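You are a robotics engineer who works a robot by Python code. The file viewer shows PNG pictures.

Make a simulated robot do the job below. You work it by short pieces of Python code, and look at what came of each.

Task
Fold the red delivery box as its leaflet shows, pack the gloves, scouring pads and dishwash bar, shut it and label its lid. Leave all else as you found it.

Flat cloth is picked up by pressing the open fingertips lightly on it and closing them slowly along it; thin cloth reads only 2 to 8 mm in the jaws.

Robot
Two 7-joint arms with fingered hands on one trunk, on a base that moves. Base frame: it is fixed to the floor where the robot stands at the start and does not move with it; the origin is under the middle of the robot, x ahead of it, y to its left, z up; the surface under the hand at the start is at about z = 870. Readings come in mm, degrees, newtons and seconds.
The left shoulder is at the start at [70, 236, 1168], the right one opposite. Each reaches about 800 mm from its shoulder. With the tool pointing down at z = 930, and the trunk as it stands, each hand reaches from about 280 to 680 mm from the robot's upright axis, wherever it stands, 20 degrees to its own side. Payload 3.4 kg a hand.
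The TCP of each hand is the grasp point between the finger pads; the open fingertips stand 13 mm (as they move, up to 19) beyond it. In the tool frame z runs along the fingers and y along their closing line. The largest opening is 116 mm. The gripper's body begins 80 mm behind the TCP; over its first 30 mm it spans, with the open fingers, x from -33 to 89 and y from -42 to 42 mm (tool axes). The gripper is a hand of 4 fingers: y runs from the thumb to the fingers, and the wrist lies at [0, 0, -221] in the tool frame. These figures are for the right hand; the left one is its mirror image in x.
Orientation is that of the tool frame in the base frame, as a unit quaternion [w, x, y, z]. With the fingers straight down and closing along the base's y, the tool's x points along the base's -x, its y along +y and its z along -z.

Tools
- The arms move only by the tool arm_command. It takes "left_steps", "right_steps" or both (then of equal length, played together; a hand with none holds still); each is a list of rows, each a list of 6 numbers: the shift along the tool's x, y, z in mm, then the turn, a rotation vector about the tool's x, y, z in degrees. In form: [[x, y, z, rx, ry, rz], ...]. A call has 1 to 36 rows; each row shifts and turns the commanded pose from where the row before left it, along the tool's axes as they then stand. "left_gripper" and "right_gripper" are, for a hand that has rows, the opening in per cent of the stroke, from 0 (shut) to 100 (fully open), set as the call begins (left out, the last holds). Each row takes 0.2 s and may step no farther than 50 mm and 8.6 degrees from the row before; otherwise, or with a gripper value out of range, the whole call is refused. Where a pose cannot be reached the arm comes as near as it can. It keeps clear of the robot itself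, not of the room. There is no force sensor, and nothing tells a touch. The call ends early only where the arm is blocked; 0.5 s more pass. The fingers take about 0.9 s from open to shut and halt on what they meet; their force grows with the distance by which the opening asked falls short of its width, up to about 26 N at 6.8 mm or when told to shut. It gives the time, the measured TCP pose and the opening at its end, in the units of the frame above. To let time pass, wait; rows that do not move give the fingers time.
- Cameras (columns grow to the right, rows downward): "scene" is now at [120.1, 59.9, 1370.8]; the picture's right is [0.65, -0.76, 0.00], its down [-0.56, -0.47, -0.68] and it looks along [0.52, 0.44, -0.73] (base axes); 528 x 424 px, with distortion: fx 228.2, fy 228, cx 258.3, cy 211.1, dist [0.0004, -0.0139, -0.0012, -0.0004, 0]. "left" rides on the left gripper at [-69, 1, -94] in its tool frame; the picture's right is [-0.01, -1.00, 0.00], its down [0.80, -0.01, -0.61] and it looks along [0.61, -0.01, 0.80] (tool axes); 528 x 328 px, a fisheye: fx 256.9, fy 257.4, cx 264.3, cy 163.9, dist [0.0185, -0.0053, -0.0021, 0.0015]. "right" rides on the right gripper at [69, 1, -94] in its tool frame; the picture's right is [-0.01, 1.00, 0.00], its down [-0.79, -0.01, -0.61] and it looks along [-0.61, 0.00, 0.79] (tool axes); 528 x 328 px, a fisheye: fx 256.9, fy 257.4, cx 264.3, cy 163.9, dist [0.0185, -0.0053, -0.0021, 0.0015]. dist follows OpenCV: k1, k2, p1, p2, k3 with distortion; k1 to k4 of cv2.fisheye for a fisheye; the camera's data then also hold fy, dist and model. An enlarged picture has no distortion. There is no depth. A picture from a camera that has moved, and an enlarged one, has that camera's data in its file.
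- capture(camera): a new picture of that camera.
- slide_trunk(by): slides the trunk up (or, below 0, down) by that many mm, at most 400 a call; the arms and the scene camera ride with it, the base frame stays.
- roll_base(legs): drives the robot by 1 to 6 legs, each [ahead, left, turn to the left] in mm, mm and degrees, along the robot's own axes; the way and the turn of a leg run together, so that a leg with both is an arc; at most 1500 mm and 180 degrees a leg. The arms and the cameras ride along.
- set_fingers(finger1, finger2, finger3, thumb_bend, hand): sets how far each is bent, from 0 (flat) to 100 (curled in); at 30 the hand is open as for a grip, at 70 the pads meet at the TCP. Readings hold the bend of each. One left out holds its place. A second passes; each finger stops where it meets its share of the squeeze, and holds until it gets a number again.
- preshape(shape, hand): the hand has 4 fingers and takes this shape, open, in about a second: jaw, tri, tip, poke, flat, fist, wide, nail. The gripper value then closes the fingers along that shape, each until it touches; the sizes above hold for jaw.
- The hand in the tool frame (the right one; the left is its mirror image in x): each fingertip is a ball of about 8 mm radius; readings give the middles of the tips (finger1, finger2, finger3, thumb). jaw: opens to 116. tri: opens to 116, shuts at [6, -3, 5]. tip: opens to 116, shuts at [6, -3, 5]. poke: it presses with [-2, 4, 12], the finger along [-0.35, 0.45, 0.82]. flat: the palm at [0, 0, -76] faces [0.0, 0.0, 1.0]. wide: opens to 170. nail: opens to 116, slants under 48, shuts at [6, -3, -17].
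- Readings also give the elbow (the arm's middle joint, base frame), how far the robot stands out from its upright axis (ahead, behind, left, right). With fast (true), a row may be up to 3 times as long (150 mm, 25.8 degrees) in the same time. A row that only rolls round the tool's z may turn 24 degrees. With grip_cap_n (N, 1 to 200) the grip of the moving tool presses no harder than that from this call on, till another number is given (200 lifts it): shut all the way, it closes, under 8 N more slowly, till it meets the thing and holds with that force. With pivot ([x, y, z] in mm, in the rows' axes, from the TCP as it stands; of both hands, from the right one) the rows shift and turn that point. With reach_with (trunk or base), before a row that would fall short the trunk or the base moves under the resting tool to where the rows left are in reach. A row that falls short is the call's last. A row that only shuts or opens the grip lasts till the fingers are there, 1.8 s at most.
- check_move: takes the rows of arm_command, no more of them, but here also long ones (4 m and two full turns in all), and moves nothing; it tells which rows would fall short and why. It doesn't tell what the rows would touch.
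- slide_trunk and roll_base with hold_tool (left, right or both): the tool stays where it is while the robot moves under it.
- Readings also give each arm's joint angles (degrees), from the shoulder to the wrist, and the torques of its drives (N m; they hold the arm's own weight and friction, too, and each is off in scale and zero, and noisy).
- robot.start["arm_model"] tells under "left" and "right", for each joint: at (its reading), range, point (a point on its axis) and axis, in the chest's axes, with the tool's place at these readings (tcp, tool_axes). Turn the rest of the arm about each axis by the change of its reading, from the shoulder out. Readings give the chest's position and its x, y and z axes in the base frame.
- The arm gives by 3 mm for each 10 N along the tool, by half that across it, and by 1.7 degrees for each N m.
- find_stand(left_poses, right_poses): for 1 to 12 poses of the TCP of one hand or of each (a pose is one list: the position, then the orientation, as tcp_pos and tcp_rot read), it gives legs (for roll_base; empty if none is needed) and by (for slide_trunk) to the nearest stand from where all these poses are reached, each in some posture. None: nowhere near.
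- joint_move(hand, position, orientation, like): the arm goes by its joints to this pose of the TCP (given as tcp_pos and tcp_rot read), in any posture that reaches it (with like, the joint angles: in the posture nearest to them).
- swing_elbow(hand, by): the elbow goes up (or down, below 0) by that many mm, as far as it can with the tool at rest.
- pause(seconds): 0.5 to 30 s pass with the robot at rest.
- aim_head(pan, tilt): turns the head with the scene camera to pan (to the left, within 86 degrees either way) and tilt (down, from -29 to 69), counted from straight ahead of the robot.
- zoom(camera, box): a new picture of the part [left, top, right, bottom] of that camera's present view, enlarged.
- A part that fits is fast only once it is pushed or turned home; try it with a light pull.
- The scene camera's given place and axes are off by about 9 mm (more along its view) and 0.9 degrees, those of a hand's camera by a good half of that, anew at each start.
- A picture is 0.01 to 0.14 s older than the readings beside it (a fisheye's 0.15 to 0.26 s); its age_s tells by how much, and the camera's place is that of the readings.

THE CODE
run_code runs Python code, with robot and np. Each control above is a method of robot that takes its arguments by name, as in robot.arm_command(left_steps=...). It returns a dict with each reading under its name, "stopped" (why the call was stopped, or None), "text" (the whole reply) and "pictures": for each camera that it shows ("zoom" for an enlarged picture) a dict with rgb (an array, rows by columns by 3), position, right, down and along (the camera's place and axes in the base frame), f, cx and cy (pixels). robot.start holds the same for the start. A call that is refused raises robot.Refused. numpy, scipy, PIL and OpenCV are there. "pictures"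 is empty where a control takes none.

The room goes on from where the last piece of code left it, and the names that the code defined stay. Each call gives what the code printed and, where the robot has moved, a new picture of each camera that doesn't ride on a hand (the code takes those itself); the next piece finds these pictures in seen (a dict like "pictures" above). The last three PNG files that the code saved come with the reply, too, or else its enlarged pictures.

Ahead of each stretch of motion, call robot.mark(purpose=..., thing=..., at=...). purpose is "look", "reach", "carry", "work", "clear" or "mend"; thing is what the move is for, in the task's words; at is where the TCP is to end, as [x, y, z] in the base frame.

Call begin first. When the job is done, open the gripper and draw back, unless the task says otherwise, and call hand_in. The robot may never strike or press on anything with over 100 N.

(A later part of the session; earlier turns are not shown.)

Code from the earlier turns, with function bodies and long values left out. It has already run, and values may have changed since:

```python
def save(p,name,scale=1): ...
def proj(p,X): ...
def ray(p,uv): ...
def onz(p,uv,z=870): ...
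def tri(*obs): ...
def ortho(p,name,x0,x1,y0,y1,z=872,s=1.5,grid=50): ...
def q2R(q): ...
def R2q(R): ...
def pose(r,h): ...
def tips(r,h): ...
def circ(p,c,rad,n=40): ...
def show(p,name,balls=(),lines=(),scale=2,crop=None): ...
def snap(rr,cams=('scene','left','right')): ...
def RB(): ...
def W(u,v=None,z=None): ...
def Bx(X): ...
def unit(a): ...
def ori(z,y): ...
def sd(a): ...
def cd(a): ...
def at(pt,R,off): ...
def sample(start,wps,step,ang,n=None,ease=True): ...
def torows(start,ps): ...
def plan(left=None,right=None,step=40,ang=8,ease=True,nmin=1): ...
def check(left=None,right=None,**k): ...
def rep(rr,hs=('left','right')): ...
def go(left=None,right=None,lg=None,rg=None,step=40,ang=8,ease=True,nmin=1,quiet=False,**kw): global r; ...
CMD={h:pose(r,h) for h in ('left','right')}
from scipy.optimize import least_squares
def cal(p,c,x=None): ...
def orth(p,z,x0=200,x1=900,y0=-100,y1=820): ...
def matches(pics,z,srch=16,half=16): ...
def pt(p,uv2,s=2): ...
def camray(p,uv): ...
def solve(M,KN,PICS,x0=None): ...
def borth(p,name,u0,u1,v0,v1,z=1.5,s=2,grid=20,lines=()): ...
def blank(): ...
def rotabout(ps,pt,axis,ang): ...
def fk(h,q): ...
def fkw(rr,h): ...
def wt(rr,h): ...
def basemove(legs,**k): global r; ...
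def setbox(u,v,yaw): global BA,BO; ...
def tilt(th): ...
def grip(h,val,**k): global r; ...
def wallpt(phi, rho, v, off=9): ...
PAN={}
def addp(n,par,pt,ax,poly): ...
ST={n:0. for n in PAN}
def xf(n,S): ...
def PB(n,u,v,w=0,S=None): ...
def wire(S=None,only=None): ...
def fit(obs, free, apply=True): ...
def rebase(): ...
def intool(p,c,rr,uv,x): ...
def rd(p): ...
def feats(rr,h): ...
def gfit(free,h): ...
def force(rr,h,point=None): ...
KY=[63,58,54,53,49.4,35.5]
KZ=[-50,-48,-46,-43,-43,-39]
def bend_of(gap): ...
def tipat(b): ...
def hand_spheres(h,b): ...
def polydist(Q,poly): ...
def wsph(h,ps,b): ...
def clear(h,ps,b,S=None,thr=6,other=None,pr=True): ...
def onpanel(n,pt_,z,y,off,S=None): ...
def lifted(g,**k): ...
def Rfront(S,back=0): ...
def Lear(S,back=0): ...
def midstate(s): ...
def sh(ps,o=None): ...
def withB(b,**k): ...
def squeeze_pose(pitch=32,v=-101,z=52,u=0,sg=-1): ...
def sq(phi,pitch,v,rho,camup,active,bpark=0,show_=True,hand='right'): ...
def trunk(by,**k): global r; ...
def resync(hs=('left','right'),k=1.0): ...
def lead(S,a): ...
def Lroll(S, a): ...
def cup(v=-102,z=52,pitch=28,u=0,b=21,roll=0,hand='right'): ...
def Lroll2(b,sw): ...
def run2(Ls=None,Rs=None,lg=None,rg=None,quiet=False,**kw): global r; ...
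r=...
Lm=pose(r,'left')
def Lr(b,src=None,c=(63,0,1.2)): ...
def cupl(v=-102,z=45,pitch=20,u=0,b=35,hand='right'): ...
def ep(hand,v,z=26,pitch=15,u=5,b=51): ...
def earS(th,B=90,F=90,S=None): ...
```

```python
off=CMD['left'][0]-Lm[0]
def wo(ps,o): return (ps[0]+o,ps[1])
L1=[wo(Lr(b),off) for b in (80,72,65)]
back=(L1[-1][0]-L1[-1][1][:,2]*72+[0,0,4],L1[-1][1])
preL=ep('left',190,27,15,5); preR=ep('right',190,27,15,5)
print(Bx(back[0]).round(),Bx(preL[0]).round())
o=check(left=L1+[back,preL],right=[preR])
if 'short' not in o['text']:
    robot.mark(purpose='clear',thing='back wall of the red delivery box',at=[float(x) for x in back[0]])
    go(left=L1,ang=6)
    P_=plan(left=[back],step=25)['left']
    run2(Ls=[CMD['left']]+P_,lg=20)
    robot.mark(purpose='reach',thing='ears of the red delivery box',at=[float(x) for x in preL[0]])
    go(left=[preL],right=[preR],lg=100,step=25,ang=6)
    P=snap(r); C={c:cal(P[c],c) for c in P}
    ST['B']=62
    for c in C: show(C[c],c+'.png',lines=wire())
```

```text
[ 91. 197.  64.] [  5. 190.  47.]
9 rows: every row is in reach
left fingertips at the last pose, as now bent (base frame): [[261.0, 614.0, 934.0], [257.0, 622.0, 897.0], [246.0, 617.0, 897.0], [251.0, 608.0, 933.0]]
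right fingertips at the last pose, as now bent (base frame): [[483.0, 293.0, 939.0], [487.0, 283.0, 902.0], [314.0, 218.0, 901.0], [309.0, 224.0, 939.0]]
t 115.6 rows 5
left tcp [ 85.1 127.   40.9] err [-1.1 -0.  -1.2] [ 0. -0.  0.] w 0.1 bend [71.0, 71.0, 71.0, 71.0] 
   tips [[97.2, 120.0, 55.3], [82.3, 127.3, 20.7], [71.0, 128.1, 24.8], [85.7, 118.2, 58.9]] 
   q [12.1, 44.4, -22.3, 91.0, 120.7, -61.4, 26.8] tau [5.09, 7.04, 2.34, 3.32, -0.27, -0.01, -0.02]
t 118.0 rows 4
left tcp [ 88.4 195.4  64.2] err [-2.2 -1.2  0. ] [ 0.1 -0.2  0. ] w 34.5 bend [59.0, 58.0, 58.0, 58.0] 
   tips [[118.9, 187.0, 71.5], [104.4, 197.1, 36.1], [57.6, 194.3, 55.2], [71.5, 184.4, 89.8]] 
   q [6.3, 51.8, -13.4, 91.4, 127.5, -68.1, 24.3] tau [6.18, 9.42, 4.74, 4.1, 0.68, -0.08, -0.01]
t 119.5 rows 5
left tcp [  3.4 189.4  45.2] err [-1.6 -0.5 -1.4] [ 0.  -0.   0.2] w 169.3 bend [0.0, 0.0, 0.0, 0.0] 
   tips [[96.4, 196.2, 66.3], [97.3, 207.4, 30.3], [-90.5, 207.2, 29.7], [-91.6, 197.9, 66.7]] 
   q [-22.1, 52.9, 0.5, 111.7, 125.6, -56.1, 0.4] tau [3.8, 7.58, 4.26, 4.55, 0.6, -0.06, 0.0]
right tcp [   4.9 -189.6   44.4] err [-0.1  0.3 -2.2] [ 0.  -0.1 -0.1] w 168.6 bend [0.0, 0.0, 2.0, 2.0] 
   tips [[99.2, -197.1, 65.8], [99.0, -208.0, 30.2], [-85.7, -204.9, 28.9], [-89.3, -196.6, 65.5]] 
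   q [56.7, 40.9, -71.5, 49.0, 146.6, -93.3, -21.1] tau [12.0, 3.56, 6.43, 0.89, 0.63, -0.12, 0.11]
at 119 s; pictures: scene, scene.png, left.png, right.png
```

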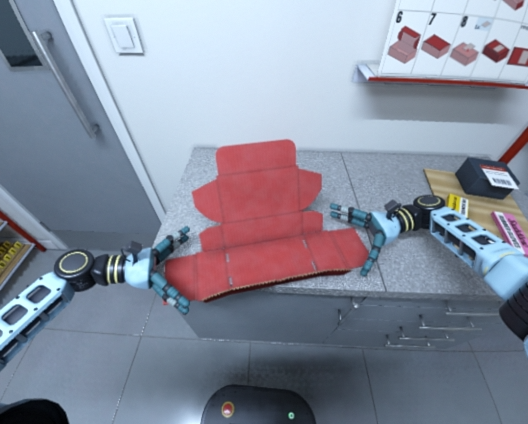

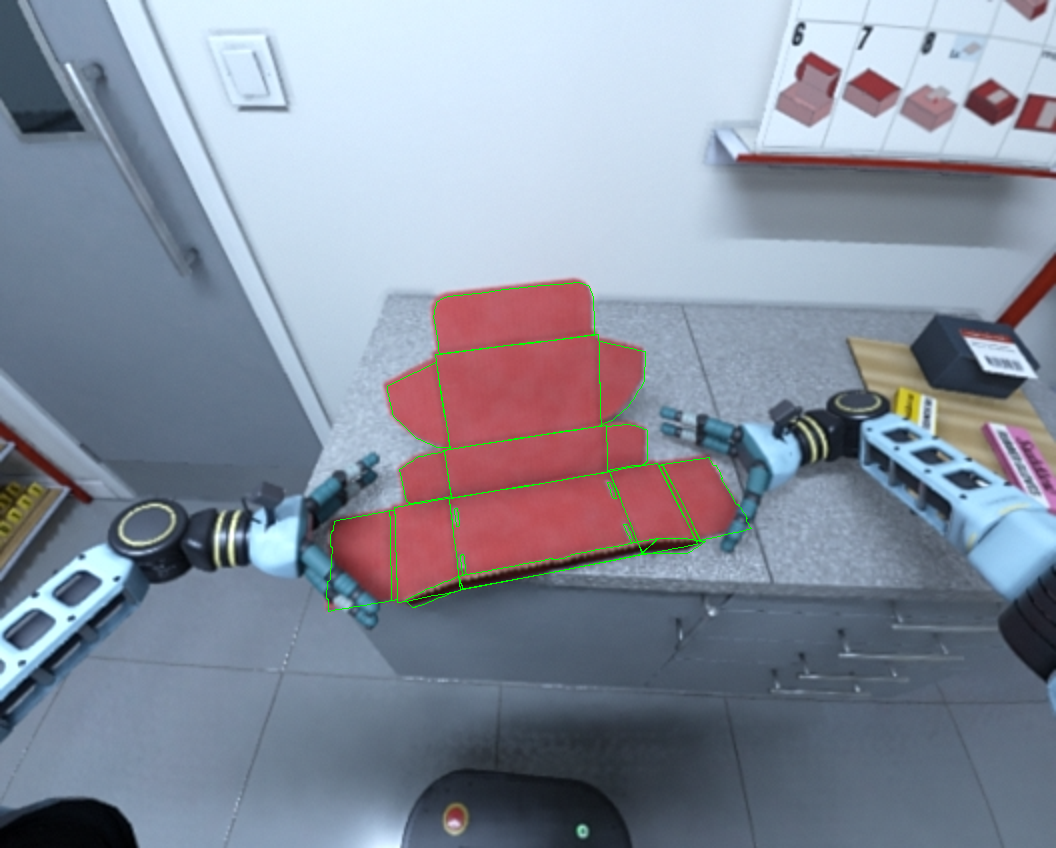

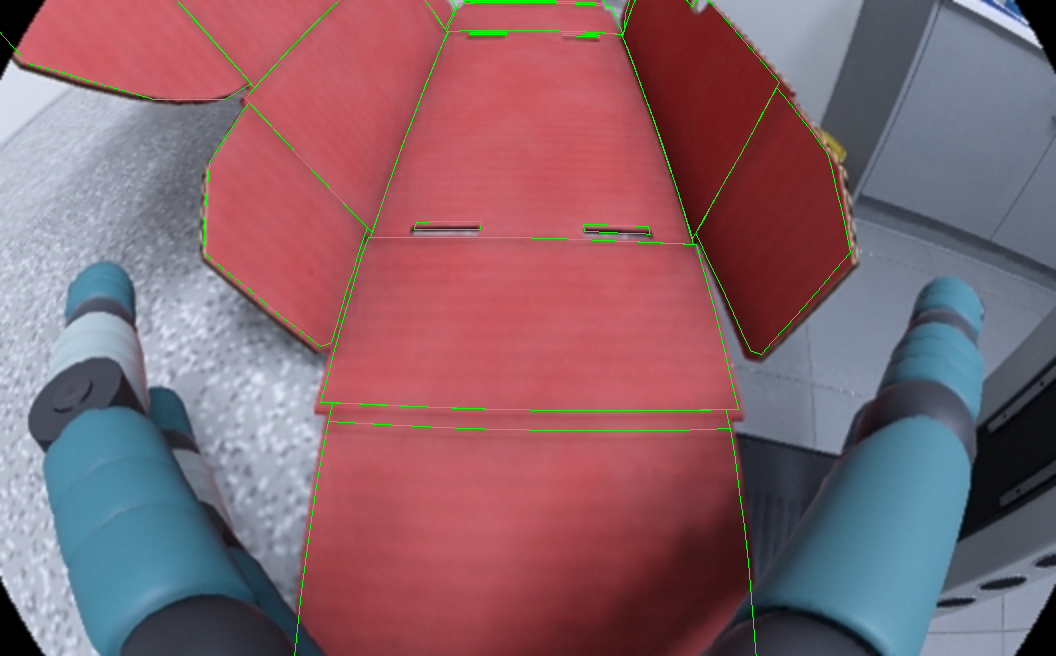

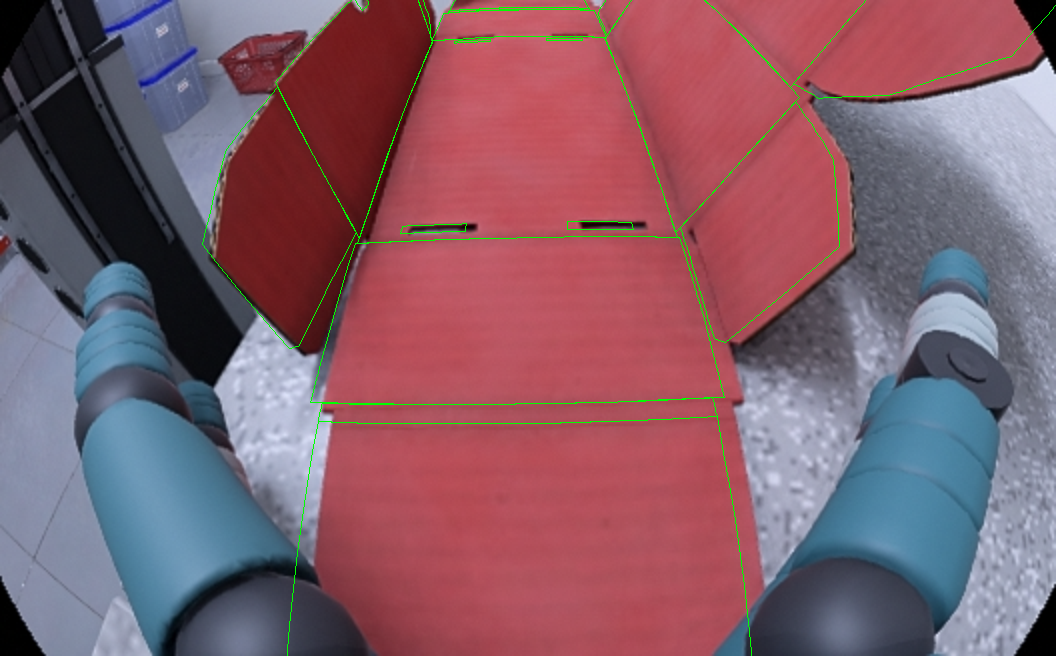

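```python
obs=[(C['right'],(321,411),2,'oR',-64,-185.5),(C['right'],(743,403),2,'oR',64,-185.5),(C['right'],(441,229),2,'base',-33,-106.2),(C['right'],(613,226),2,'base',33,-106.2),
(C['left'],(446,228),2,'base',33,106.2),(C['left'],(618,232),2,'base',-33,106.2),(C['left'],(315,411),2,'oL',64,185.5),(C['left'],(743,418),2,'oL',-64,185.5),
(C['left'],(794,94),2,'F',-135,110),(C['right'],(276,84),2,'F',-135,-110),(C['left'],(243,98),2,'B',135,110),(C['right'],(813,99),2,'B',135,-110),
(C['left'],(857,262),2,'eFL',-118,169),(C['right'],(213,256),2,'eFR',-118,-169),(C['left'],(202,258),2,'eBL',118,169),(C['right'],(855,251),2,'eBR',118,-169),
(C['scene'],(589,284),2,'tuck',316,-93),(C['scene'],(436,299),2,'tuck',316,93)]
fit(obs,['u','v','yaw','F','B','eFL','eFR']); rebase()
LEN=dict(F=220,B=220,lid=204,tuck=193,eFL=67,eFR=67,eBL=67,eBR=67,oL=128,oR=128,sL=120,sR=120,iL=120,iR=120,fL=113,fR=113)
def rod(ax,a):
    x,y,z=ax; c,s=np.cos(a),np.sin(a); K=np.array([[0,-z,y],[z,0,-x],[-y,x,0]]); return np.eye(3)+s*K+(1-c)*K@K
def allxf(S):
    T={'base':(rod((0,0,1),np.radians(S['yaw']))@rod((0,1,0),np.radians(S['pitch']))@rod((1,0,0),np.radians(S['roll'])),np.array([S['u'],S['v'],S['z']+1.2]))}
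    for n,p in PAN.items():
        if n=='base': continue
        R,t=T[p['par']]; Q=rod(p['ax'],np.radians(S[n])); T[n]=(R@Q,t+R@(p['pt']-Q@p['pt']))
    return T
def edgepts(n,step=12):
    q=np.array(PAN[n]['poly'],float); out=[]
    for a,b in zip(q,np.roll(q,-1,0)):
        k=max(1,int(round(np.linalg.norm(b-a)/step))); out+=[a+(b-a)*i/k for i in range(k)]
    return np.c_[np.array(out),np.zeros(len(out))]
EP={n:edgepts(n) for n in PAN}
def qsim(S,REST,free,frames,panels,pairs=(),kc=5.,pr=1,extra=None):
    # frames: list of lists of (hand,pose,bends); units N, mm
    S=dict(S); REST=dict(REST); out=[]
    kk={n:np.sqrt(1.55e-2*LEN[n]*np.pi/180) for n in free if n in LEN}
    for fi,fr in enumerate(frames):
        N=[];Cs=[];Rs=[]
        for h,ps,b in fr:
            n_,c_,r_=wsph(h,ps,b); N+=[h[0]+':'+x for x in n_]; Cs.append(Bx(c_)); Rs.append(r_)
        Cs=np.vstack(Cs); Rs=np.concatenate(Rs); x0=np.array([S[k] for k in free],float)
        T0=allxf(S); near={n:np.where(polydist((Cs-T0[n][1])@T0[n][0],PAN[n]['poly'])-Rs<25)[0] for n in panels}
        def parts(x):
            S2=dict(S); S2.update(zip(free,x)); T=allxf(S2); o={}
            for n in panels:
                i=near[n]
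                if len(i): o[n]=np.maximum(0,Rs[i]+1.1-polydist((Cs[i]-T[n][1])@T[n][0],PAN[n]['poly']))
            for a,b in pairs:
                X=EP[a]@T[a][0].T+T[a][1]
                if b=='floor': o[(a,b)]=np.maximum(0,2.6-X[:,2])
                elif b=='top': o[(a,b)]=np.maximum(0,1.1-X[:,2])
                else: o[(a,b)]=np.maximum(0,2.0-polydist((X-T[b][1])@T[b][0],PAN[b]['poly']))
            return S2,o
        def f(x):
            S2,o=parts(x); res=[[kk[n]*(S2[n]-REST[n]) for n in kk],(x-x0)*0.05]+[np.sqrt(kc)*v for v in o.values()]
            if extra: res.append(extra(S2))
            return np.concatenate(res)
        s=least_squares(f,x0,bounds=(x0-7,x0+7),max_nfev=30,diff_step=None); S,o=parts(s.x)
        for n in kk: REST[n]=max(REST[n],0.51*S[n])
        cont={}
        for n,v in o.items():
            if isinstance(n,tuple):
                if v.sum()>0.02: cont['/'.join(n)]=round(kc*v.sum(),1)
            else:
                for j,d in zip(near[n],v):
                    if d>0.02: cont[N[j]+'/'+n]=round(cont.get(N[j]+'/'+n,0)+kc*d,1)
        out.append((dict(S),cont))
        if pr and (fi%pr==0 or fi==len(frames)-1): print(fi,{k:int(round(S[k])) for k in free},{k:float(v) for k,v in cont.items()})
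    return S,REST,out
REST0={n:float(ST[n]) for n in LEN}
def lin(keys,n):
    K=np.array(keys,float); return [K[0]]+[K[i]+(K[i+1]-K[i])*(j+1)/n[i] for i in range(len(K)-1) for j in range(n[i])]
import time; t0=time.time()
fr=[[('left',ep('left',v,z,p,u),b)] for v,z,p,u,b in lin([(175,18,15,8,0),(146,18,15,8,0),(140,20,15,6,51),(120,24,15,5,51)],[8,26,10])]
S1,R1,o1=qsim(ST,REST0,['F','B','eFL','eBL'],fr,['F','B','eFL','eBL','fL','oL','iL'],[('eFL','floor'),('eBL','floor')],pr=3)
print(time.time()-t0)
```

```text
{'u': 2.8, 'v': -0.5, 'yaw': 0.7, 'F': 73.0, 'B': 61.8, 'eFL': -11.1, 'eFR': -5.8} res [1.7 2.7 0.7 1.2 1.6 3.  3.  4.7 2.5 3.6 1.1 1.6 1.8 1.2 1.4 1.8 2.7 6.5]
box [322.6 441.1] 22.3 counter edge u at v=-230,0,230: [-128.5, -67.3, -6.2]
0 {'F': 74, 'B': 62, 'eFL': -6, 'eBL': 0} {'eFL/floor': 0.4}
3 {'F': 74, 'B': 62, 'eFL': 1, 'eBL': 0} {}
6 {'F': 75, 'B': 62, 'eFL': 10, 'eBL': 0} {'l:fin4/eFL': 0.2}
9 {'F': 76, 'B': 65, 'eFL': 17, 'eBL': 11} {'l:fin4/eFL': 0.3, 'l:fin1/eBL': 0.3}
12 {'F': 77, 'B': 65, 'eFL': 22, 'eBL': 18} {'l:fin4/eFL': 0.3, 'l:fin1/eBL': 0.3}
15 {'F': 77, 'B': 66, 'eFL': 25, 'eBL': 23} {'l:fin4/eFL': 0.3, 'l:fin1/eBL': 0.3}
18 {'F': 79, 'B': 67, 'eFL': 29, 'eBL': 28} {'l:fin4/eFL': 0.3, 'l:fin1/eBL': 0.3}
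21 {'F': 83, 'B': 71, 'eFL': 34, 'eBL': 30} {'l:tip4/eFL': 0.8, 'l:tip1/eBL': 0.7}
24 {'F': 86, 'B': 75, 'eFL': 45, 'eBL': 39} {'l:tip4/eFL': 1.1, 'l:tip1/eBL': 1.0}
27 {'F': 82, 'B': 72, 'eFL': 62, 'eBL': 57} {'l:tip4/eFL': 1.2, 'l:tip1/eBL': 1.3}
30 {'F': 78, 'B': 67, 'eFL': 71, 'eBL': 69} {'l:tip4/eFL': 1.0, 'l:tip1/eBL': 1.0}
33 {'F': 76, 'B': 65, 'eFL': 76, 'eBL': 75} {'l:tip4/eFL': 0.8, 'l:tip1/eBL': 0.9}
36 {'F': 75, 'B': 64, 'eFL': 81, 'eBL': 81} {'l:tip4/eFL': 0.9, 'l:tip1/eBL': 0.9}
39 {'F': 73, 'B': 62, 'eFL': 89, 'eBL': 88} {'l:tip4/eFL': 1.0, 'l:tip1/eBL': 1.0}
42 {'F': 72, 'B': 61, 'eFL': 96, 'eBL': 96} {'l:tip4/eFL': 1.0, 'l:tip1/eBL': 1.1}
44 {'F': 71, 'B': 60, 'eFL': 100, 'eBL': 100} {'l:tip4/eFL': 1.1, 'l:tip1/eBL': 1.1}
1.1395349502563477
at 119 s; pictures: none, as the robot has not moved
```

```python
ST.update(F=74); REST0={n:float(ST[n]) for n in LEN}
EARS=['eFL','eBL','eFR','eBR']
def earsim(keys,n,pr=6):
    fr=[[(h,ep(h,v,z,p,u),b) for h in('left','right')] for v,z,p,u,b in lin(keys,n)]
    return qsim(ST,REST0,['F','B']+EARS,fr,['F','B','fL','fR','oL','oR','base']+EARS,[(e,'floor') for e in EARS],pr=pr)
for b,z,p in ((51,17,14),(46,17,14),(54,22,12)):
    print('b',b,'z',z,'p',p)
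    S1,R1,o1=earsim([(175,18,15,8,0),(146,18,15,8,0),(138,z,p,6,b),(92,z,p,6,b)],[8,26,30],pr=0)
    for i in range(22,len(o1),5): print(i,{k:int(round(o1[i][0][k])) for k in ['F','B','eFL','eBL']},{k:float(v) for k,v in o1[i][1].items() if k[0]!='r'})
    print({k:int(round(o1[-1][0][k])) for k in ['F','B','eFL','eBL']})
```

```text
b 51 z 17 p 14
22 {'F': 90, 'B': 76, 'eFL': 25, 'eBL': 25} {'l:tip4/eFL': 0.6, 'l:tip1/eBL': 0.1, 'l:fin1/eBL': 0.4}
27 {'F': 92, 'B': 88, 'eFL': 52, 'eBL': 33} {'l:tip4/eFL': 1.4, 'l:tip1/eBL': 1.0, 'eFL/floor': 0.4, 'eFR/floor': 0.4}
32 {'F': 82, 'B': 89, 'eFL': 74, 'eBL': 61} {'l:tip4/eFL': 1.0, 'l:tip1/eBL': 1.8}
37 {'F': 77, 'B': 65, 'eFL': 83, 'eBL': 83} {'l:tip4/eFL': 1.0, 'l:tip1/eBL': 1.0}
42 {'F': 73, 'B': 61, 'eFL': 93, 'eBL': 93} {'l:tip4/eFL': 1.0, 'l:tip1/eBL': 1.1}
47 {'F': 69, 'B': 57, 'eFL': 102, 'eBL': 102} {'l:tip4/eFL': 1.1, 'l:tip1/eBL': 1.2}
52 {'F': 67, 'B': 54, 'eFL': 109, 'eBL': 111} {'l:tip4/eFL': 1.1, 'l:tip1/eBL': 1.2}
57 {'F': 64, 'B': 45, 'eFL': 116, 'eBL': 117} {'l:tip4/eFL': 1.1, 'l:tip1/eBL': 0.8, 'l:tip2/eBL': 1.1}
62 {'F': 61, 'B': 40, 'eFL': 122, 'eBL': 123} {'l:tip3/eFL': 0.4, 'l:tip4/eFL': 0.9, 'l:tip1/eBL': 0.4, 'l:fin2/eBL': 2.2}
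{'F': 58, 'B': 36, 'eFL': 123, 'eBL': 124}
b 46 z 17 p 14
22 {'F': 87, 'B': 73, 'eFL': 26, 'eBL': 25} {'l:fin4/eFL': 0.4, 'l:fin1/eBL': 0.3}
27 {'F': 93, 'B': 84, 'eFL': 40, 'eBL': 28} {'l:tip4/eFL': 1.7, 'l:tip1/eBL': 0.8, 'eFL/floor': 1.0, 'eFR/floor': 1.0}
32 {'F': 92, 'B': 92, 'eFL': 64, 'eBL': 44} {'l:tip4/eFL': 1.3, 'l:tip1/eBL': 1.4}
37 {'F': 79, 'B': 76, 'eFL': 82, 'eBL': 79} {'l:tip4/eFL': 1.1, 'l:tip1/eBL': 1.6}
42 {'F': 72, 'B': 60, 'eFL': 93, 'eBL': 93} {'l:tip4/eFL': 1.2, 'l:tip1/eBL': 1.3}
47 {'F': 68, 'B': 55, 'eFL': 103, 'eBL': 104} {'l:tip4/eFL': 1.2, 'l:tip1/eBL': 1.3}
52 {'F': 64, 'B': 55, 'eFL': 112, 'eBL': 114} {'l:tip4/eFL': 1.2, 'l:tip1/eBL': 0.6, 'l:tip2/eBL': 1.8}
57 {'F': 65, 'B': 55, 'eFL': 120, 'eBL': 132} {'l:tip3/eFL': 0.8, 'l:tip4/eFL': 0.8, 'l:tip2/eBL': 3.4}
62 {'F': 69, 'B': 55, 'eFL': 131, 'eBL': 145} {'l:tip3/eFL': 2.1, 'l:tip2/eBL': 3.1}
{'F': 69, 'B': 55, 'eFL': 135, 'eBL': 149}
b 54 z 22 p 12
22 {'F': 92, 'B': 78, 'eFL': 25, 'eBL': 24} {'l:tip4/eFL': 0.6, 'l:tip1/eBL': 0.5}
27 {'F': 92, 'B': 89, 'eFL': 54, 'eBL': 36} {'l:tip4/eFL': 1.3, 'l:tip1/eBL': 1.0, 'eFL/floor': 0.3, 'eFR/floor': 0.3}
32 {'F': 82, 'B': 84, 'eFL': 74, 'eBL': 67} {'l:tip4/eFL': 0.9, 'l:tip1/eBL': 1.7}
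37 {'F': 77, 'B': 65, 'eFL': 83, 'eBL': 82} {'l:tip4/eFL': 0.8, 'l:tip1/eBL': 0.9}
42 {'F': 74, 'B': 61, 'eFL': 91, 'eBL': 91} {'l:tip4/eFL': 0.9, 'l:tip1/eBL': 0.9}
47 {'F': 70, 'B': 58, 'eFL': 99, 'eBL': 100} {'l:tip4/eFL': 0.9, 'l:tip1/eBL': 1.0}
52 {'F': 68, 'B': 56, 'eFL': 106, 'eBL': 107} {'l:tip4/eFL': 1.0, 'l:tip1/eBL': 1.0}
57 {'F': 55, 'B': 59, 'eFL': 108, 'eBL': 117} {'l:tip4/eFL': 1.4, 'l:tip2/eBL': 1.9}
62 {'F': 51, 'B': 59, 'eFL': 109, 'eBL': 128} {'l:fin3/eFL': 0.5, 'l:fin4/eFL': 1.1, 'l:tip2/eBL': 1.9}
{'F': 48, 'B': 59, 'eFL': 107, 'eBL': 132}
at 119 s; pictures: none, as the robot has not moved
```

```python
def earsim2(KL,KR,n,free=['u'],st=4,i0=30):
    fr=[[('left',ep('left',*a[:4]),a[4]),('right',ep('right',*b[:4]),b[4])] for a,b in zip(lin(KL,n),lin(KR,n))]
    S1,R1,o1=qsim(ST,REST0,['F','B']+EARS+free,fr,['F','B','fL','fR']+EARS,[(e,'floor') for e in EARS],pr=0)
    for i in list(range(i0,len(o1),st))+[len(o1)-1]: print(i,{k:int(round(o1[i][0][k])) for k in ['F','B']+EARS+free},{k:float(v) for k,v in o1[i][1].items()})
    return S1,R1
for b,ve in ((47,100),(50,95)):
    print('b',b)
    K=[(175,18,16,7,0),(147,18,16,7,0),(136,18,16,5,b),(ve,18,16,4,b)]
    S1,R1=earsim2(K+[K[-1],(150,18,16,4,b)],K+[(ve,10.3,18,4,b)]*2,[8,26,24,8,10],free=[],st=5,i0=48)
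    print({k:round(R1[k]) for k in EARS})
```

```text
b 47
48 {'F': 66, 'B': 54, 'eFL': 108, 'eBL': 108, 'eFR': 108, 'eBR': 108} {'l:tip4/eFL': 1.2, 'l:tip1/eBL': 1.3, 'r:tip4/eFR': 1.2, 'r:tip1/eBR': 1.3}
53 {'F': 63, 'B': 55, 'eFL': 116, 'eBL': 117, 'eFR': 116, 'eBR': 117} {'l:tip4/eFL': 1.2, 'l:tip1/eBL': 0.5, 'l:tip2/eBL': 1.8, 'r:tip4/eFR': 1.2, 'r:tip1/eBR': 0.5, 'r:tip2/eBR': 1.8}
58 {'F': 65, 'B': 57, 'eFL': 124, 'eBL': 132, 'eFR': 124, 'eBR': 132} {'l:tip3/eFL': 1.2, 'l:tip4/eFL': 0.6, 'l:tip2/eBL': 2.8, 'r:tip3/eFR': 1.2, 'r:tip4/eFR': 0.6, 'r:tip2/eBR': 2.8}
63 {'F': 64, 'B': 42, 'eFL': 124, 'eBL': 128, 'eFR': 126, 'eBR': 124} {'l:tip3/eFL': 1.7, 'l:tip4/eFL': 0.2, 'l:tip2/eBL': 3.0, 'r:tip4/eFR': 1.3, 'r:tip2/eBR': 1.7}
68 {'F': 63, 'B': 48, 'eFL': 113, 'eBL': 116, 'eFR': 127, 'eBR': 127} {'l:tip4/eFL': 1.1, 'r:tip4/eFR': 1.3, 'r:tip1/eBR': 0.9, 'r:tip2/eBR': 2.1}
73 {'F': 66, 'B': 48, 'eFL': 83, 'eBL': 84, 'eFR': 128, 'eBR': 127} {'l:tip4/eFL': 0.4, 'l:tip1/eBL': 0.3, 'r:tip4/eFR': 1.4, 'r:tip1/eBR': 0.9, 'r:tip2/eBR': 2.2}
76 {'F': 66, 'B': 48, 'eFL': 66, 'eBL': 68, 'eFR': 128, 'eBR': 127} {'r:tip4/eFR': 1.4, 'r:tip1/eBR': 0.9, 'r:tip2/eBR': 2.1}
{'eFL': 63, 'eBL': 67, 'eFR': 66, 'eBR': 68}
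b 50
48 {'F': 66, 'B': 54, 'eFL': 110, 'eBL': 110, 'eFR': 110, 'eBR': 110} {'l:tip4/eFL': 1.2, 'l:tip1/eBL': 1.2, 'r:tip4/eFR': 1.2, 'r:tip1/eBR': 1.2}
53 {'F': 63, 'B': 47, 'eFL': 118, 'eBL': 117, 'eFR': 118, 'eBR': 117} {'l:tip4/eFL': 1.2, 'l:tip1/eBL': 0.7, 'l:tip2/eBL': 1.1, 'r:tip4/eFR': 1.2, 'r:tip1/eBR': 0.7, 'r:tip2/eBR': 1.1}
58 {'F': 67, 'B': 41, 'eFL': 127, 'eBL': 123, 'eFR': 127, 'eBR': 123} {'l:tip3/eFL': 1.3, 'l:tip4/eFL': 0.3, 'l:tip1/eBL': 0.8, 'l:tip2/eBL': 0.8, 'l:fin2/eBL': 0.4, 'r:tip3/eFR': 1.3, 'r:tip4/eFR': 0.3, 'r:tip1/eBR': 0.8, 'r:tip2/eBR': 0.8, 'r:fin2/eBR': 0.4}
63 {'F': 66, 'B': 41, 'eFL': 127, 'eBL': 124, 'eFR': 129, 'eBR': 126} {'l:tip3/eFL': 1.8, 'l:tip1/eBL': 0.5, 'l:tip2/eBL': 1.7, 'l:fin2/eBL': 0.7, 'r:tip4/eFR': 1.2, 'r:tip1/eBR': 1.1}
68 {'F': 63, 'B': 52, 'eFL': 116, 'eBL': 116, 'eFR': 129, 'eBR': 130} {'l:tip4/eFL': 1.0, 'l:tip1/eBL': 1.0, 'r:tip4/eFR': 1.2, 'r:tip1/eBR': 1.3}
73 {'F': 67, 'B': 55, 'eFL': 85, 'eBL': 85, 'eFR': 130, 'eBR': 131} {'l:tip4/eFL': 0.4, 'l:tip1/eBL': 0.4, 'r:tip4/eFR': 1.3, 'r:tip1/eBR': 1.3, 'r:tip2/eBR': 0.2}
76 {'F': 67, 'B': 55, 'eFL': 68, 'eBL': 68, 'eFR': 130, 'eBR': 131} {'r:tip4/eFR': 1.3, 'r:tip1/eBR': 1.3, 'r:tip2/eBR': 0.2}
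{'eFL': 65, 'eBL': 63, 'eFR': 66, 'eBR': 67}
at 119 s; pictures: none, as the robot has not moved
```

```python
b=47; gp=float((2*tipat(b)[0]-16)/170*100); print('grip',gp)
def fixz(ps,h,dz): return (ps[0]+[0,0,dz],ps[1])
errL=pose(r,'left')[0]-CMD['left'][0]; errR=pose(r,'right')[0]-CMD['right'][0]; print(errL.round(1),errR.round(1))
def EL(*a): return wo(ep('left',*a),-0.7*errL)
def ER(*a): return wo(ep('right',*a),-0.7*errR)
k1=(150,18,16,7); k2=(136,18,16,5); k3=(116,18,16,4); k4=(99,18,16,4)
o=check(left=[EL(*k) for k in (k1,k2,k3,k4)],right=[ER(*k) for k in (k1,k2,k3,k4)])
if 'short' not in o['text']:
    robot.mark(purpose='work',thing='ears of the red delivery box',at=[float(x) for x in EL(*k4)[0]])
    go(left=[EL(*k1)],right=[ER(*k1)],step=15,quiet=True)
    go(left=[EL(*k2),EL(*k3)],right=[ER(*k2),ER(*k3)],lg=gp,rg=gp,step=5,ease=False)
    P=snap(r); C={c:cal(P[c],c) for c in P}
    for c in C: show(C[c],c+'.png',lines=wire(only=['base','oL','oR']))
```

```text
grip 39.34640522875817
[-1.4 -1.  -1.4] [-0.2  0.2 -2.2]
3 rows: every row is in reach
left fingertips at the last pose, as now bent (base frame): [[372.0, 575.0, 930.0], [369.0, 586.0, 894.0], [195.0, 515.0, 893.0], [197.0, 506.0, 930.0]]
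right fingertips at the last pose, as now bent (base frame): [[453.0, 380.0, 931.0], [457.0, 370.0, 895.0], [285.0, 302.0, 894.0], [279.0, 309.0, 931.0]]
t 123.6 rows 7
left tcp [  3.2 118.3  38. ] err [-2.   2.4 -0.7] [-0.2  0.   0.1] w 108.7 bend [34.0, 39.0, 37.0, 32.0] 
   tips [[63.8, 107.4, 54.8], [55.5, 117.1, 17.3], [-53.3, 117.4, 18.1], [-55.6, 106.9, 54.6]] 
   q [-9.0, 48.6, -15.3, 113.0, 114.1, -47.2, 9.9] tau [4.54, 5.8, 3.78, 5.34, 0.44, -0.01, -0.01]
right tcp [   3.1 -114.9   37.5] err [-0.9  0.8 -1.7] [ 0.1 -0.1  0. ] w 66.8 bend [47.0, 47.0, 47.0, 47.0] 
   tips [[44.3, -104.3, 54.6], [44.2, -115.1, 17.8], [-37.6, -115.1, 18.0], [-38.0, -105.4, 53.7]] 
   q [51.4, 40.1, -67.2, 63.0, 141.4, -82.1, -14.7] tau [12.43, 2.87, 6.74, 1.64, 0.8, -0.13, 0.14]
at 124 s; pictures: scene, scene.png, left.png, right.png
```

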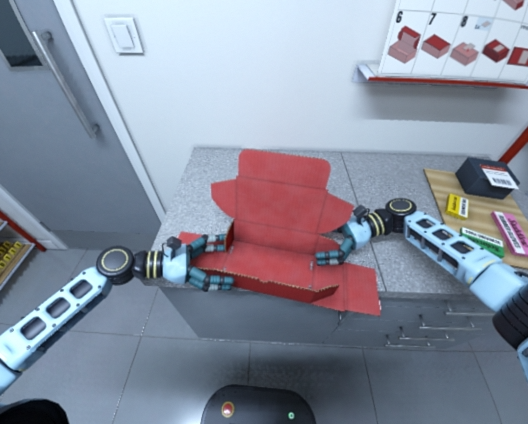

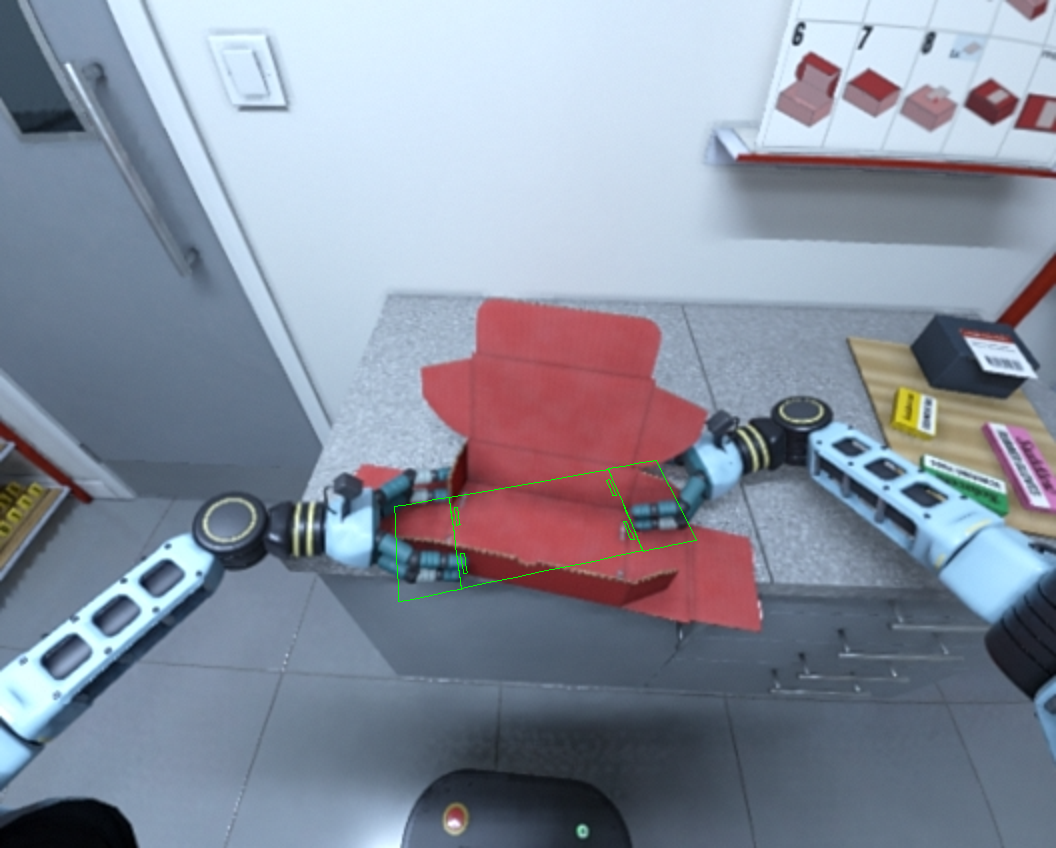

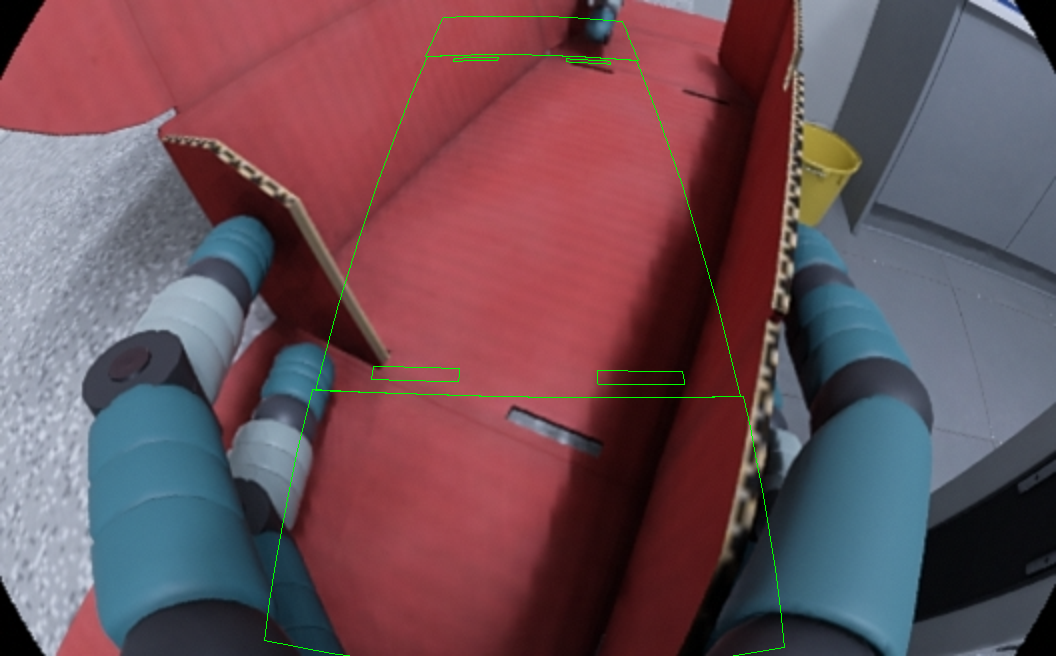

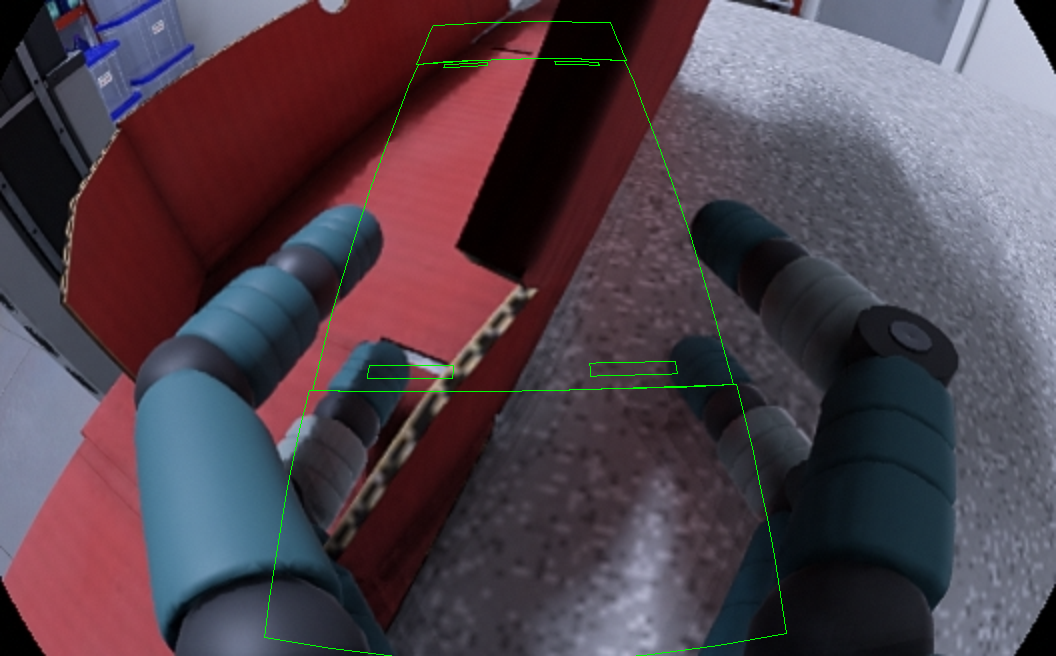

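```python
ST.update(yaw=-20,u=-15,F=92,B=70,eBL=50,eFL=10,eFR=-8,eBR=0)
obs=[(C['scene'],(759,629),2,'iR',-58,-263),(C['scene'],(755,541),2,'iR',58,-263),(C['scene'],(362,465),2,'iL',58,263),
(C['left'],(553,432),2,'base',-33,106.2),(C['left'],(705,96),2,'base',-33,-106.2),(C['left'],(592,67),2,'base',33,-106.2),(C['right'],(511,50),2,'base',-33,106.2),
(C['right'],(81,435),2,'oR',-64,-185.5),
(C['left'],(162,135),2,'B',135,110),(C['left'],(293,203),2,'eBL',118,169),(C['left'],(384,358),2,'eBL',70,169),
(C['right'],(118,127),2,'F',-135,-110),(C['right'],(62,298),2,'eFR',-118,-169),(C['right'],(529,292),2,'B',135,-110),
(C['scene'],(484,303),2,'tuck',316,93),(C['scene'],(657,324),2,'tuck',316,-93),(C['scene'],(676,571),2,'eFR',-118,-169),(C['left'],(776,318),2,'F',-135,110)]
fit(obs,['u','v','yaw','F','B','eBL','eFR','z','pitch','roll'])
for c in C: show(C[c],c+'.png',lines=wire())
print(r['left_fingertips'],r['left_bend'],r['left_width'])
```

```text
{'u': -21.3, 'v': 11.3, 'yaw': -24.3, 'F': 87.9, 'B': 72.6, 'eBL': 82.0, 'eFR': 34.2, 'z': -0.6, 'pitch': -0.5, 'roll': -0.0} res [ 4.1  6.5  1.6  1.7  0.9  0.6  3.5  3.   0.5  3.1  0.9  0.8  1.8 12.5
  1.8  4.5  2.2  0.1]
[[-19.2, 60.6, 5.9], [19.6, 52.4, 6.8], [19.0, -56.4, 6.2], [-19.0, -58.8, 6.4]] [34.0, 39.0, 37.0, 32.0] 108.7
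at 124 s; pictures: scene.png, left.png, right.png
```

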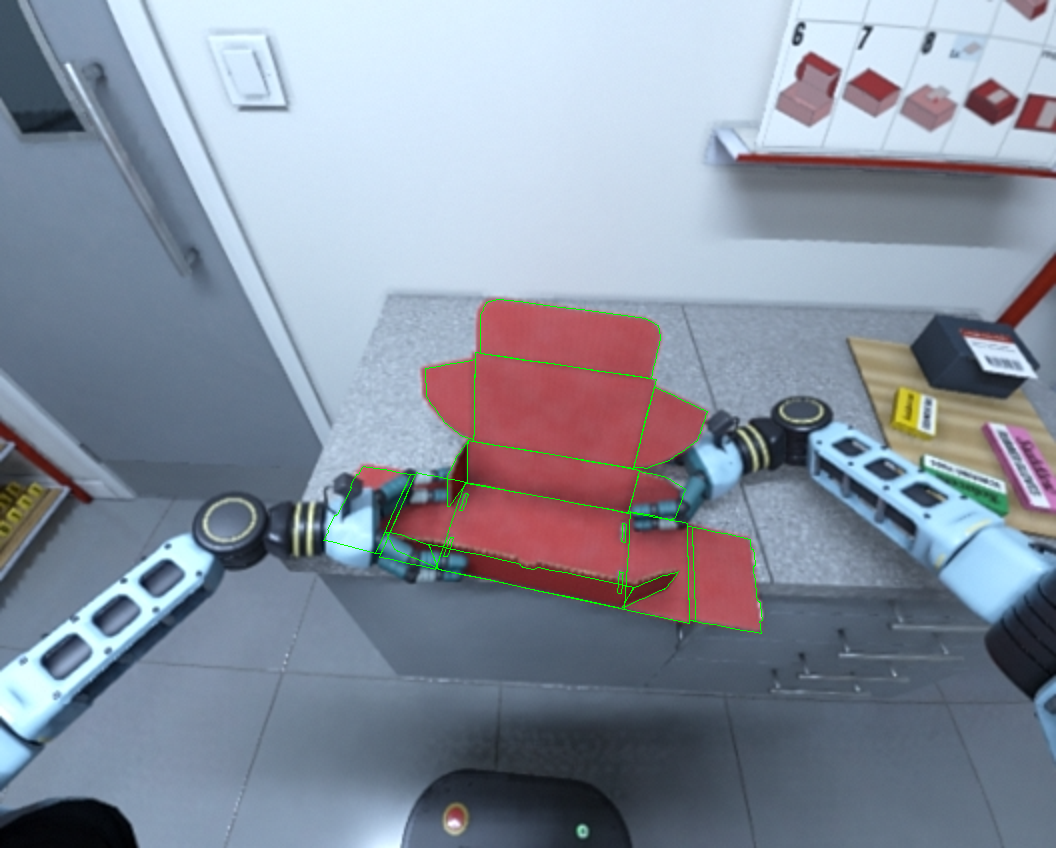

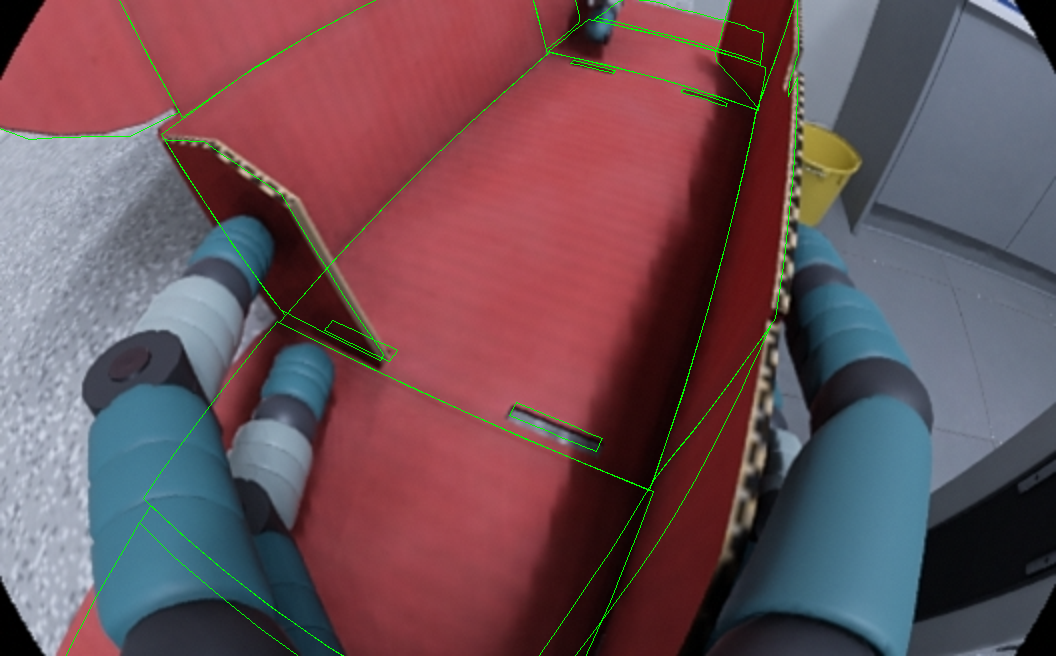

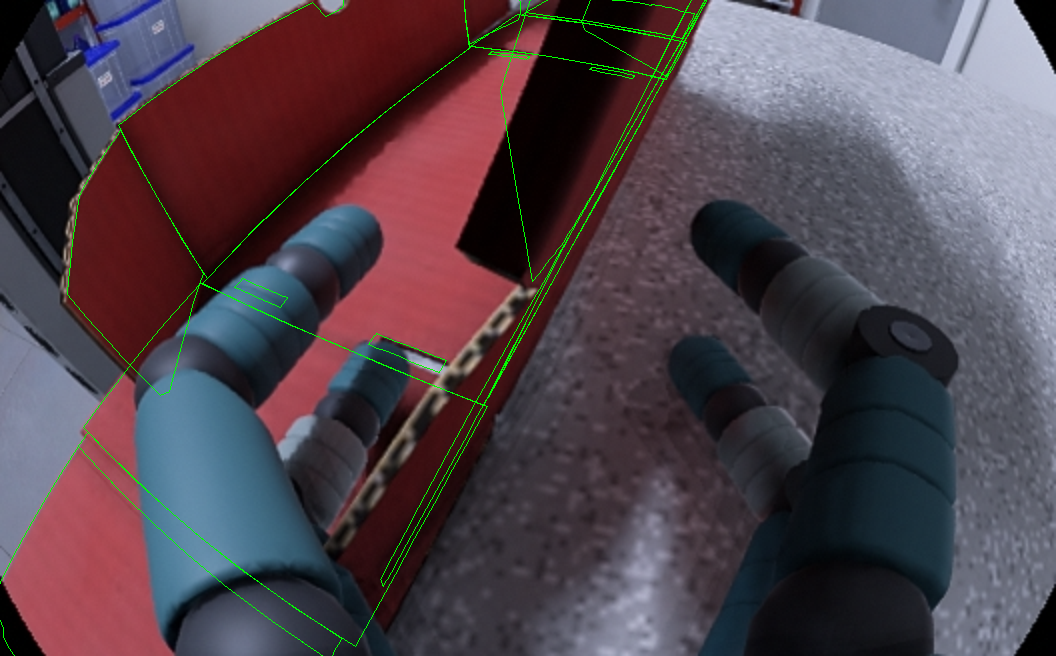

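```python
ST.update(z=0,pitch=0,roll=0)
obs2=[o_ for o_ in obs if not(o_[3]=='B' and o_[5]==-110)]
fit(obs2,['u','v','yaw','F','B','eBL','eFR']); rebase()
ST['eFL']=-3
rep(r)
bl=r['left_bend']; br=r['right_bend']
clear('left',pose(r,'left'),bl,thr=5); clear('right',pose(r,'right'),br,thr=8)
z1=robot.zoom(camera='scene',box=[290,180,390,280])['pictures']['zoom']; save(z1,'z1.png')
z2=robot.zoom(camera='scene',box=[165,210,265,310])['pictures']['zoom']; save(z2,'z2.png')
show(cal(z1,'scene') if False else z1,'z1.png',scale=2); show(z2,'z2.png',scale=2)
print(force(r,'right'))
```

```text
{'u': -21.0, 'v': 11.7, 'yaw': -24.2, 'F': 87.8, 'B': 72.6, 'eBL': 82.3, 'eFR': 33.2} res [3.1 7.5 1.6 1.7 1.  0.6 2.6 3.4 1.1 3.8 1.2 1.8 1.6 1.  3.2 2.6 0.7]
box [298.7 443.9] -1.9 counter edge u at v=-230,0,230: [-4.6, -42.3, -80.0]
left tcp [-21.6 107.1  38. ] err [-2.8  1.4 -0.7] [-0.2 -0.   0.1] w 108.7 bend [34.0, 39.0, 37.0, 32.0] 
   tips [[38.1, 122.1, 54.8], [26.6, 127.5, 17.3], [-72.7, 83.2, 18.1], [-70.6, 72.6, 54.6]] 
   q [-9.0, 48.6, -15.3, 113.0, 114.1, -47.2, 9.9] tau [4.54, 5.8, 3.78, 5.34, 0.44, -0.01, -0.01]
right tcp [  74.  -105.6   37.5] err [-1.2  0.4 -1.7] [ 0.1 -0.   0. ] w 66.8 bend [47.0, 47.0, 47.0, 47.0] 
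   tips [[107.2, -79.1, 54.6], [111.5, -89.0, 17.8], [36.8, -122.5, 18.0], [32.5, -113.8, 53.7]] 
   q [51.4, 40.1, -67.2, 63.0, 141.4, -82.1, -14.7] tau [12.43, 2.87, 6.74, 1.64, 0.8, -0.13, 0.14]
left {'tip3/F': -0.0, 'fin3/F': 1.6, 'tip4/F': 0.9, 'fin4/F': 1.6, 'prox3/eFL': 2.1, 'prox4/eFL': 2.8, 'body/eFL': -0.4, 'tip1/eBL': -1.9, 'fin1/eBL': 2.8, 'tip2/eBL': 4.6}
right {'prox3/eBR': 4.1, 'tip3/oR': 7.5, 'cam/fR': -6.7}
[-0.1  0.6  0.4]
at 124 s; pictures: z1.png, z2.png
```

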